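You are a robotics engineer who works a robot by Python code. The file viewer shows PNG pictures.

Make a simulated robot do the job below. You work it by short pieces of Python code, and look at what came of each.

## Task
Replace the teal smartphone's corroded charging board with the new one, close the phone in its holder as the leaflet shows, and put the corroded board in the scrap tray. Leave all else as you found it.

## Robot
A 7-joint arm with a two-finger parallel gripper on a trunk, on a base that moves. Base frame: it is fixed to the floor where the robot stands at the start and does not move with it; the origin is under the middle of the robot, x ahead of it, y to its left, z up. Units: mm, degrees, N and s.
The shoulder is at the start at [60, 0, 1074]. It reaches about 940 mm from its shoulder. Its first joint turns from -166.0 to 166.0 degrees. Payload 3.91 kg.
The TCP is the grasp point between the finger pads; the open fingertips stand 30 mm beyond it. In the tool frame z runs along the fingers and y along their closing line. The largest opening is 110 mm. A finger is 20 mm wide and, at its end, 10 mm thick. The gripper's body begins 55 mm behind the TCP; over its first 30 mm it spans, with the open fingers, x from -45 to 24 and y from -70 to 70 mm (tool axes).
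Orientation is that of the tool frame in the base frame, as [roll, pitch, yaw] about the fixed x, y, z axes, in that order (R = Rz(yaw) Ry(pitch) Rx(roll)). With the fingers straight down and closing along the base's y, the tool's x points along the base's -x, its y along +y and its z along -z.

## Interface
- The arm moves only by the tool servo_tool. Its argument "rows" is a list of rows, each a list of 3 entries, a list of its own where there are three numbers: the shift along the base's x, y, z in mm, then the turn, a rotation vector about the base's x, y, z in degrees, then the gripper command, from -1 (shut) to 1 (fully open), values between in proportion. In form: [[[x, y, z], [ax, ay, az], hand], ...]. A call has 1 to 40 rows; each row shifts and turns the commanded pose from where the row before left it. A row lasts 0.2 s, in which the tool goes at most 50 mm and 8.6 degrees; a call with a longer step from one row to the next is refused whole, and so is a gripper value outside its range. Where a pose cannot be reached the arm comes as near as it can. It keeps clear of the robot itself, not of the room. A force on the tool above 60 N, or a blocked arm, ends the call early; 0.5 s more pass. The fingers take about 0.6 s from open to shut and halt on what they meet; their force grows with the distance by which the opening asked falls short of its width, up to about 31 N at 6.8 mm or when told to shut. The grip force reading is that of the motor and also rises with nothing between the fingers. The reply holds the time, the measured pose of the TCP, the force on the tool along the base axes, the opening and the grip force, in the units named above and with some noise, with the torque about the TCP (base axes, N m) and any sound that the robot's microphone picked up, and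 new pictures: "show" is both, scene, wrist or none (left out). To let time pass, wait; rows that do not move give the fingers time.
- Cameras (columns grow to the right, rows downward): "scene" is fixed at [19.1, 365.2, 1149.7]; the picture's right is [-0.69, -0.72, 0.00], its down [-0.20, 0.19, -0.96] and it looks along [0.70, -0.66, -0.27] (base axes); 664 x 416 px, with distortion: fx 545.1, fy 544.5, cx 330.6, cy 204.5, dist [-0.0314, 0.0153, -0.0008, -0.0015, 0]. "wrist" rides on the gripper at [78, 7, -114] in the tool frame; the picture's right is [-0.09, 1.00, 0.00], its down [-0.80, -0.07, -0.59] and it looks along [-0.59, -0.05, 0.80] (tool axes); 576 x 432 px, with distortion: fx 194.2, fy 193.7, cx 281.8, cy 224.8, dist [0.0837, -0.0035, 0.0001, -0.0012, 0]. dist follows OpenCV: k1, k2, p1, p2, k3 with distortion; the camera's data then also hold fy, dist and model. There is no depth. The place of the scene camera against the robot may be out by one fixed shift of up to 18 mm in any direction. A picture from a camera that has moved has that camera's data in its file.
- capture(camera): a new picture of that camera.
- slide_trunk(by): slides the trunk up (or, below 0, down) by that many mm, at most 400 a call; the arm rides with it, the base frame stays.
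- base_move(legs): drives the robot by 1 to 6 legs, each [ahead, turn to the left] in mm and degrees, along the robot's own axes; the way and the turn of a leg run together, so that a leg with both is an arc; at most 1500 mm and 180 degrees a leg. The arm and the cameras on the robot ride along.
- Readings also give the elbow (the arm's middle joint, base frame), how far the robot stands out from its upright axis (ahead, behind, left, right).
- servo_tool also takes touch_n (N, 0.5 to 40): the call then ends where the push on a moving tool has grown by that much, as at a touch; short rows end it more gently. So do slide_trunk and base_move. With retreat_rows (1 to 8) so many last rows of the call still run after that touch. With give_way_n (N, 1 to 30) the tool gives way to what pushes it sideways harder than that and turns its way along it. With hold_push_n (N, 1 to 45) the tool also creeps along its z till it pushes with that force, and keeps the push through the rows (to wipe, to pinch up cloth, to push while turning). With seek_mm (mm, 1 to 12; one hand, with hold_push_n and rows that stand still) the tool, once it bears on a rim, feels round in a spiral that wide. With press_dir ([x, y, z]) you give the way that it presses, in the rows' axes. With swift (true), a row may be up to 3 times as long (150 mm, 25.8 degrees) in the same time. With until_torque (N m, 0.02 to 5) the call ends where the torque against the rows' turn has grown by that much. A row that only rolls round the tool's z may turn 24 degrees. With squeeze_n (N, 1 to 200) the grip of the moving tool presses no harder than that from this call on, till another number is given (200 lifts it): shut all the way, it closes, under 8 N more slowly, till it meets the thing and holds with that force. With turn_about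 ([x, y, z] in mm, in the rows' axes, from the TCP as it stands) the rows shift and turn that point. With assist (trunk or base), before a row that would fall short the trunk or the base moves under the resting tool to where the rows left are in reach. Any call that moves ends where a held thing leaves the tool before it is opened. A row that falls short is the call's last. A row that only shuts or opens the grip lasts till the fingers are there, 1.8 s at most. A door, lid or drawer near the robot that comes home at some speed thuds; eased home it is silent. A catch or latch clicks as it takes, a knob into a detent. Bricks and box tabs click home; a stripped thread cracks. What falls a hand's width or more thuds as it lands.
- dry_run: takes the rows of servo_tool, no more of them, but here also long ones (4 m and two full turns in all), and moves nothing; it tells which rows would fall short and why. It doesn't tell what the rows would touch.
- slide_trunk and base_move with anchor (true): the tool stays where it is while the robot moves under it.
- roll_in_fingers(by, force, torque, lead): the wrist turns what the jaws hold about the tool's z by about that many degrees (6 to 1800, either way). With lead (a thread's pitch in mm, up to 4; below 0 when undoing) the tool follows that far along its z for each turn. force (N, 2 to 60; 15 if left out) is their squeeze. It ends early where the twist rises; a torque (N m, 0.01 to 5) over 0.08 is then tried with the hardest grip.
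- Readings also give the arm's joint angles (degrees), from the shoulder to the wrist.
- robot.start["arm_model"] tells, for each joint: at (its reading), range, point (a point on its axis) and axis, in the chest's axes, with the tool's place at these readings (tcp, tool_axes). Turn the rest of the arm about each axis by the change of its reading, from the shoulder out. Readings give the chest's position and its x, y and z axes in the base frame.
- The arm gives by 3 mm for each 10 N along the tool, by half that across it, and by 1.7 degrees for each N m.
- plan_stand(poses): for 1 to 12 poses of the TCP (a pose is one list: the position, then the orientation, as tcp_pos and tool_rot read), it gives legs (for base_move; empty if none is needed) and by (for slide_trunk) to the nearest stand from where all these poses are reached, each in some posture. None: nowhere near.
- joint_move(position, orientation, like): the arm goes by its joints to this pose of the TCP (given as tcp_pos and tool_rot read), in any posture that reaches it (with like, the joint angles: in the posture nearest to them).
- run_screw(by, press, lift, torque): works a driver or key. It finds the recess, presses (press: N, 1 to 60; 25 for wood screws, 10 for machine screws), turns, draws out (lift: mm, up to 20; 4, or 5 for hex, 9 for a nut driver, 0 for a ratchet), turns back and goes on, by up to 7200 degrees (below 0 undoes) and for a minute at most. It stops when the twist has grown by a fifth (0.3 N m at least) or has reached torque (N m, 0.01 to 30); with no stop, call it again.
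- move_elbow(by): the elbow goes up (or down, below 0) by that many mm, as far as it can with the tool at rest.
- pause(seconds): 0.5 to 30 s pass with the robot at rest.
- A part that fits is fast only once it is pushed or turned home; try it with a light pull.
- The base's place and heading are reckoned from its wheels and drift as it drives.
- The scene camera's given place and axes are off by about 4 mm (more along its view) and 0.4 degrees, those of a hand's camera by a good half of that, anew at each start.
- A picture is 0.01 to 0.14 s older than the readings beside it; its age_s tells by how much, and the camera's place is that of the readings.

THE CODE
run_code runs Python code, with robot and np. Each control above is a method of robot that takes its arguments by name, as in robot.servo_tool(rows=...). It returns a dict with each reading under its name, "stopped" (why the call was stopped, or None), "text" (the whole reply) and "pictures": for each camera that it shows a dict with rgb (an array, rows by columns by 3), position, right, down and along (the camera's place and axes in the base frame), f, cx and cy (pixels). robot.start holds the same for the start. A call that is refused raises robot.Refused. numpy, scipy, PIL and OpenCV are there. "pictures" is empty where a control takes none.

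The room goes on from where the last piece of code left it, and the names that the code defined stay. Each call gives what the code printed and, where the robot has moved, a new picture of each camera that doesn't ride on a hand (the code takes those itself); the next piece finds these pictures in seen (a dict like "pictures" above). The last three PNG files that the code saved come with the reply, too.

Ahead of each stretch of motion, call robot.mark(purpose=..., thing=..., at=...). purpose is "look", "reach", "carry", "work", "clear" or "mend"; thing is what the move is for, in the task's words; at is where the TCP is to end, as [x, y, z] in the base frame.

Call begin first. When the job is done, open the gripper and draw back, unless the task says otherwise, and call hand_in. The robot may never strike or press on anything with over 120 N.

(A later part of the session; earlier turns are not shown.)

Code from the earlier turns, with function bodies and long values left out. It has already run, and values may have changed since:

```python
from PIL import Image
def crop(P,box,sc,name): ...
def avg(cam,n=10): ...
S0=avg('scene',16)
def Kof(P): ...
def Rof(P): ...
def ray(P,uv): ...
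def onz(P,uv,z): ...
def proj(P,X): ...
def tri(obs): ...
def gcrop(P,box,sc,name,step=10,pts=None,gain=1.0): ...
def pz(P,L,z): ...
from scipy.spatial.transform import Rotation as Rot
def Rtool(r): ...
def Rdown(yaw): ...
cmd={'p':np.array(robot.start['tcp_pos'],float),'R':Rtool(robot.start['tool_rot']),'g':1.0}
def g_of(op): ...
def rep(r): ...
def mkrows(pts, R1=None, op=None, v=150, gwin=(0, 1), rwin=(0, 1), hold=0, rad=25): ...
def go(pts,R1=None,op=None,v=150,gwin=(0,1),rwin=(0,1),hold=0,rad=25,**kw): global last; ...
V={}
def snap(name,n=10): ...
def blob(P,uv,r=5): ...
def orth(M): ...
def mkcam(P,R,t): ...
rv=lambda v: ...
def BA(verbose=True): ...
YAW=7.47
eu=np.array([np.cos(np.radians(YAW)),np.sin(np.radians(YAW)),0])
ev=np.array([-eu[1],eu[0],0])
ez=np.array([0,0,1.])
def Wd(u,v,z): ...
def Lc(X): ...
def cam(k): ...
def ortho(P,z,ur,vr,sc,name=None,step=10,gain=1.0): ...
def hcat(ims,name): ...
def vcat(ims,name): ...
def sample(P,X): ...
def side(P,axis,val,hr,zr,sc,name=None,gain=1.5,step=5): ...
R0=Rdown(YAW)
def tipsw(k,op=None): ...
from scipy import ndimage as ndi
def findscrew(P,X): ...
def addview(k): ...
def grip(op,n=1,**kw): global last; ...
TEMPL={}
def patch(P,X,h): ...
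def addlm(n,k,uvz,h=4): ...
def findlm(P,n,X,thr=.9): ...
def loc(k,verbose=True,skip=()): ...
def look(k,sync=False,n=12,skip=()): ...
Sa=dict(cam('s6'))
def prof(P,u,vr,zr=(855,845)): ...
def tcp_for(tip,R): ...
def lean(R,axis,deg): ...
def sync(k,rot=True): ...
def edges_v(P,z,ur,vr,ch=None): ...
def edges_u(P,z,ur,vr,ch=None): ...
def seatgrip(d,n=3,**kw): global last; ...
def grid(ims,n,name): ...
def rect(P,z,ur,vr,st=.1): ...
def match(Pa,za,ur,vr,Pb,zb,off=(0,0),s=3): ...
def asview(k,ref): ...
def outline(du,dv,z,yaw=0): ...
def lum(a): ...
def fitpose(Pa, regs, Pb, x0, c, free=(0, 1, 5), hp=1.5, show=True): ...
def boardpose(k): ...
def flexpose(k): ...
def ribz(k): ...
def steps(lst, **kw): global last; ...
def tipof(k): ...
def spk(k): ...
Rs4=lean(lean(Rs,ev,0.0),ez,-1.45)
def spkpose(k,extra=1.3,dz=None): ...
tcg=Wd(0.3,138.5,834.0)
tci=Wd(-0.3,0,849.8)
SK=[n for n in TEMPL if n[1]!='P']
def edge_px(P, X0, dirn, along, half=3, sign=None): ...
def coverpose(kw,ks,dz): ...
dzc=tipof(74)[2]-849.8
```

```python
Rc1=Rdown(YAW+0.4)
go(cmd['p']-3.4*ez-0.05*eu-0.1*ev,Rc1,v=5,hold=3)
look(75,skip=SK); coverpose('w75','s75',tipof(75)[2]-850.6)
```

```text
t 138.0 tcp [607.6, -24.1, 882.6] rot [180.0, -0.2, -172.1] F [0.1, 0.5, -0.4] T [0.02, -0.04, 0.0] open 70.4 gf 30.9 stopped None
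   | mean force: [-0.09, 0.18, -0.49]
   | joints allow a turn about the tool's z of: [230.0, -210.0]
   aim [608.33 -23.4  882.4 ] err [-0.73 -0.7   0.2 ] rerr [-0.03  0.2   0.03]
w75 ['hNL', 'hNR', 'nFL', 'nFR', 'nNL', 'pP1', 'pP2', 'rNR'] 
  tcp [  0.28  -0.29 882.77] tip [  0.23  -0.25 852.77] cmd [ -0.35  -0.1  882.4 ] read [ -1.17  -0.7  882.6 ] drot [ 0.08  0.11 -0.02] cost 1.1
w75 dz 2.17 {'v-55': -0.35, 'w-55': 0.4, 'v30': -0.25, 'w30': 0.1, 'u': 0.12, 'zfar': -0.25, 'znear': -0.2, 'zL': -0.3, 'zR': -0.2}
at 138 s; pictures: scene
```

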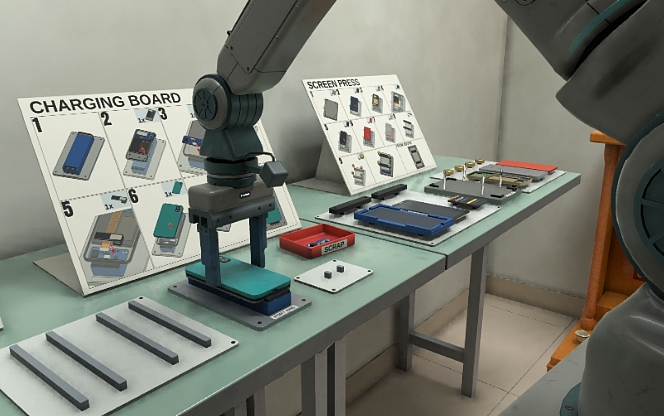

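```python
robot.mark(purpose='work',thing="teal smartphone's back cover",at=Wd(0.1,0.1,880.6).tolist())
steps([(0.25*ev-0.3*ez,None),(-0.7*ez,None),(-1.0*ez,None),(-1.0*ez,None),(-0.8*ez,None),(0,None),(0,None),(0,None)])
look(76,skip=SK); coverpose('w76','s76',tipof(76)[2]-850.6)
vcat([side(cam(k),'v',35.5,(-85,85),(840,868),8,gain=1.6) for k in ('s3','s76')],'b.png')
```

```text
t 139.7 tcp [608.5, -23.2, 879.7] rot [180.0, -0.2, -172.1] F [-1.9, -0.4, 3.2] T [-0.02, 0.04, 0.02] open 70.4 gf 31.4 stopped None
   | mean force: [-2.0, -0.24, 3.24]
   | joints allow a turn about the tool's z of: [230.0, -210.0]
   | heard: snap
w76 ['hNL', 'hNR', 'nFL', 'nFR', 'nNL', 'pP1', 'pP2', 'rNR'] 
  tcp [  0.16   0.06 880.53] tip [  0.07   0.11 850.53] cmd [ -0.35   0.15 878.6 ] read [ -0.16   0.08 879.7 ] drot [ 0.07  0.18 -0.01] cost 3.5
w76 dz -0.07 {'v-55': -0.0, 'w-55': 0.4, 'v30': 0.12, 'w30': 0.15, 'u': 0.02, 'zfar': -0.15, 'znear': -0.1, 'zL': -0.35, 'zR': -0.25}
at 140 s; pictures: scene, b.png
```

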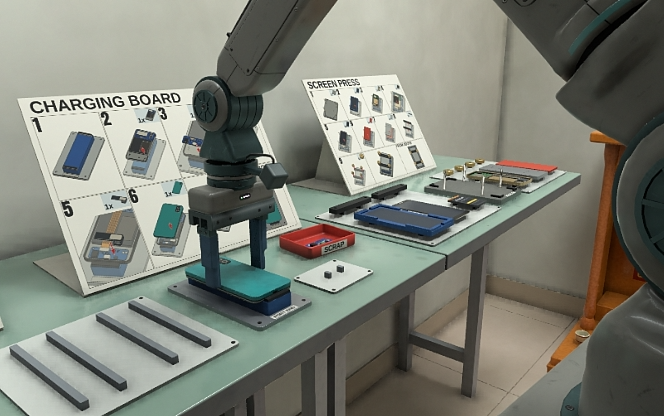

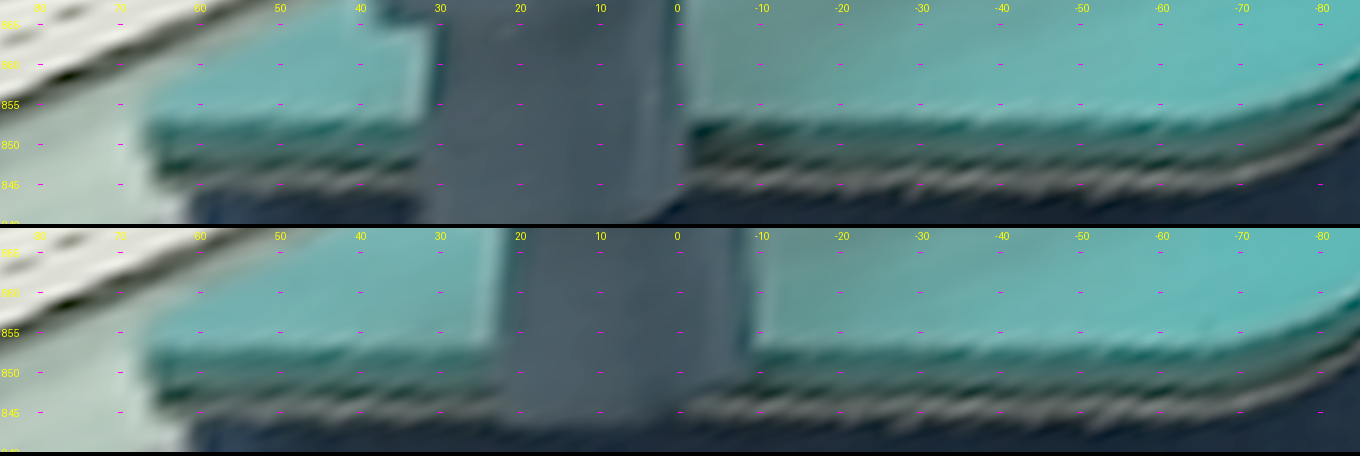

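```python
steps([(1.4*ez,None),(1.0*ez,None),(0.6*ez,None),(0,None),(0,None),(0,None)])
look(77,skip=SK); coverpose('w77','s77',0)
```

```text
t 141.0 tcp [608.5, -23.2, 879.7] rot [-179.9, -0.2, -172.1] F [-1.7, -1.2, -3.9] T [-0.02, -0.04, 0.01] open 70.4 gf 31.1 stopped None
   | mean force: [-2.12, -1.33, -4.62]
   | joints allow a turn about the tool's z of: [230.0, -210.0]
w77 ['hNL', 'hNR', 'nFL', 'nFR', 'nNL', 'pP1', 'pP2', 'rNR'] 
  tcp [  0.12   0.07 880.62] tip [  0.05   0.12 850.62] cmd [ -0.35   0.15 881.6 ] read [ -0.16   0.08 879.7 ] drot [ 0.07  0.14 -0.02] cost 3.0
w77 dz 0 {'v-55': -0.0, 'w-55': 0.4, 'v30': 0.1, 'w30': 0.1, 'u': -0.0, 'zfar': -0.25, 'znear': -0.1, 'zL': -0.35, 'zR': -0.25}
at 141 s; pictures: scene
```

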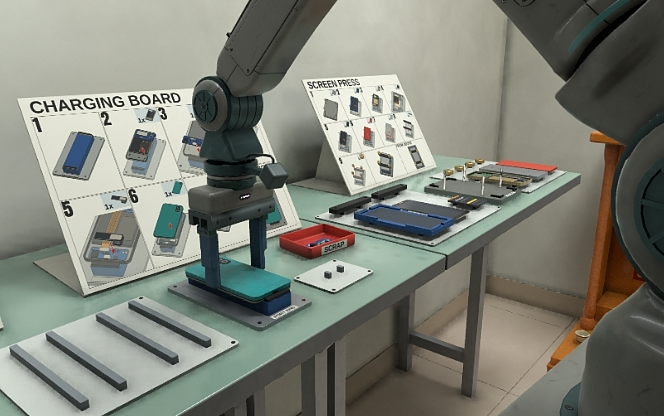

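```python
pe=Wd(-40,0,1010)
robot.mark(purpose='clear',thing="teal smartphone",at=pe.tolist())
steps([(-1.3*ez,None),(0,90)])
go([cmd['p']+45*ez,pe],op=110,v=110,hold=1)
look(78,skip=SK); coverpose('w78','s78',0)
gcrop(V['w78'],(0,0,576,300),2.4,'a.png',step=50)
d=np.abs(V['s78']['rgb'].astype(int)-S0['rgb']).max(2)
vcat([Image.fromarray(V['s78']['rgb']).crop((0,180,420,416)).resize((1050,590),Image.BICUBIC),Image.fromarray((d*4).clip(0,255).astype(np.uint8)).crop((0,180,420,416)).resize((1050,590),Image.BICUBIC)],'b.png')
```

```text
t 141.7 tcp [608.1, -23.0, 880.8] rot [-180.0, -0.3, -172.1] F [-0.4, -1.0, 0.2] T [0.02, 0.01, 0.0] open 90.4 gf 0.0 stopped None
   | joints allow a turn about the tool's z of: [230.0, -210.0]
t 143.7 tcp [567.5, -28.8, 1010.8] rot [-179.9, -0.3, -172.2] F [0.3, 0.0, -0.3] T [-0.01, 0.02, 0.02] open 110.0 gf 0.0 stopped None
   | joints allow a turn about the tool's z of: [230.0, -210.0]
   aim [ 569.01  -28.45 1010.  ] err [-1.51 -0.35  0.8 ] rerr [-0.14  0.28 -0.07]
w78 ['hFL', 'hNL', 'hNR', 'nFL', 'nFR', 'nNL', 'nNR', 'pP1', 'pP2', 'rFL', 'rFR', 'rNR', 'rX', 'hFR'] 
  tcp [ -39.77    0.16 1010.44] tip [-39.85   0.16 980.44] cmd [ -40.   -0. 1010.] read [ -41.54   -0.15 1010.8 ] drot [-0.01  0.15 -0.02] cost 5.9
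w78 dz 0 {'v-55': 0.22, 'w-55': 0.25, 'v30': 0.1, 'w30': -0.1, 'u': -0.25, 'zfar': -0.2, 'znear': -0.0, 'zL': -0.2, 'zR': -0.1}
at 144 s; pictures: scene, a.png, b.png
```

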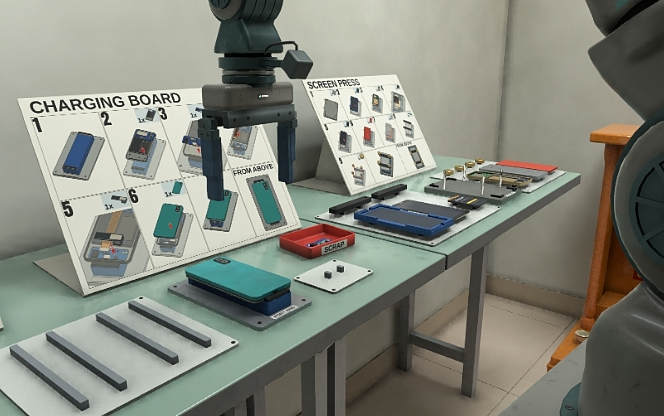

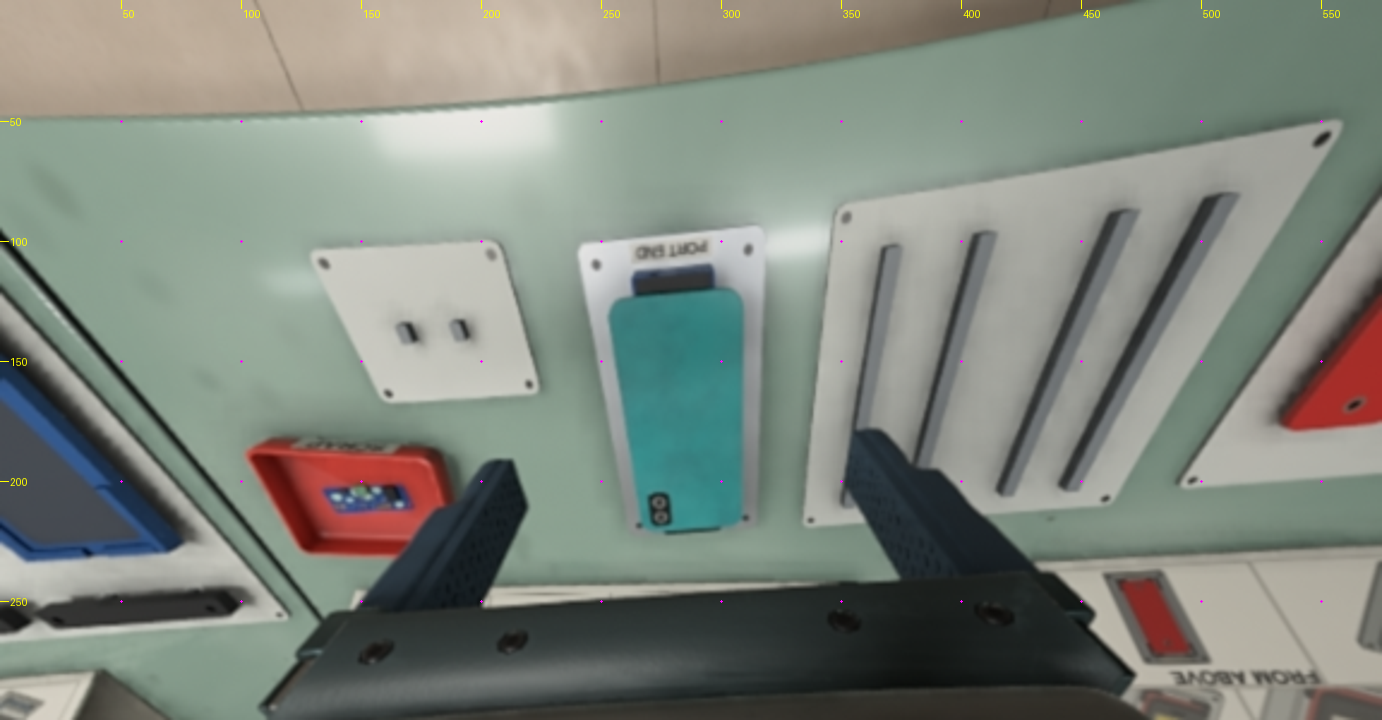

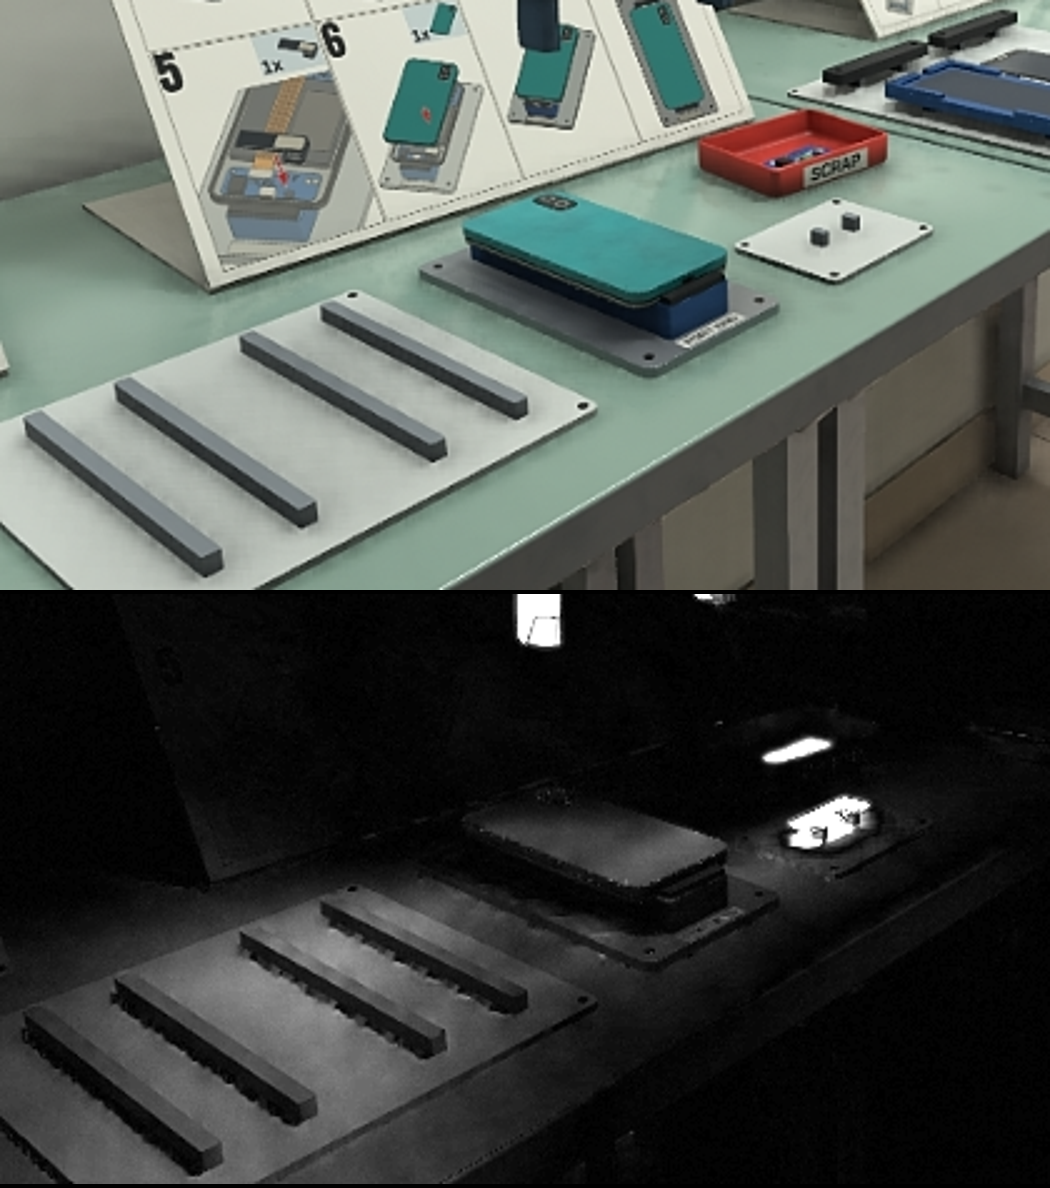

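Request:
hand_in()

```text
Handed in.
```

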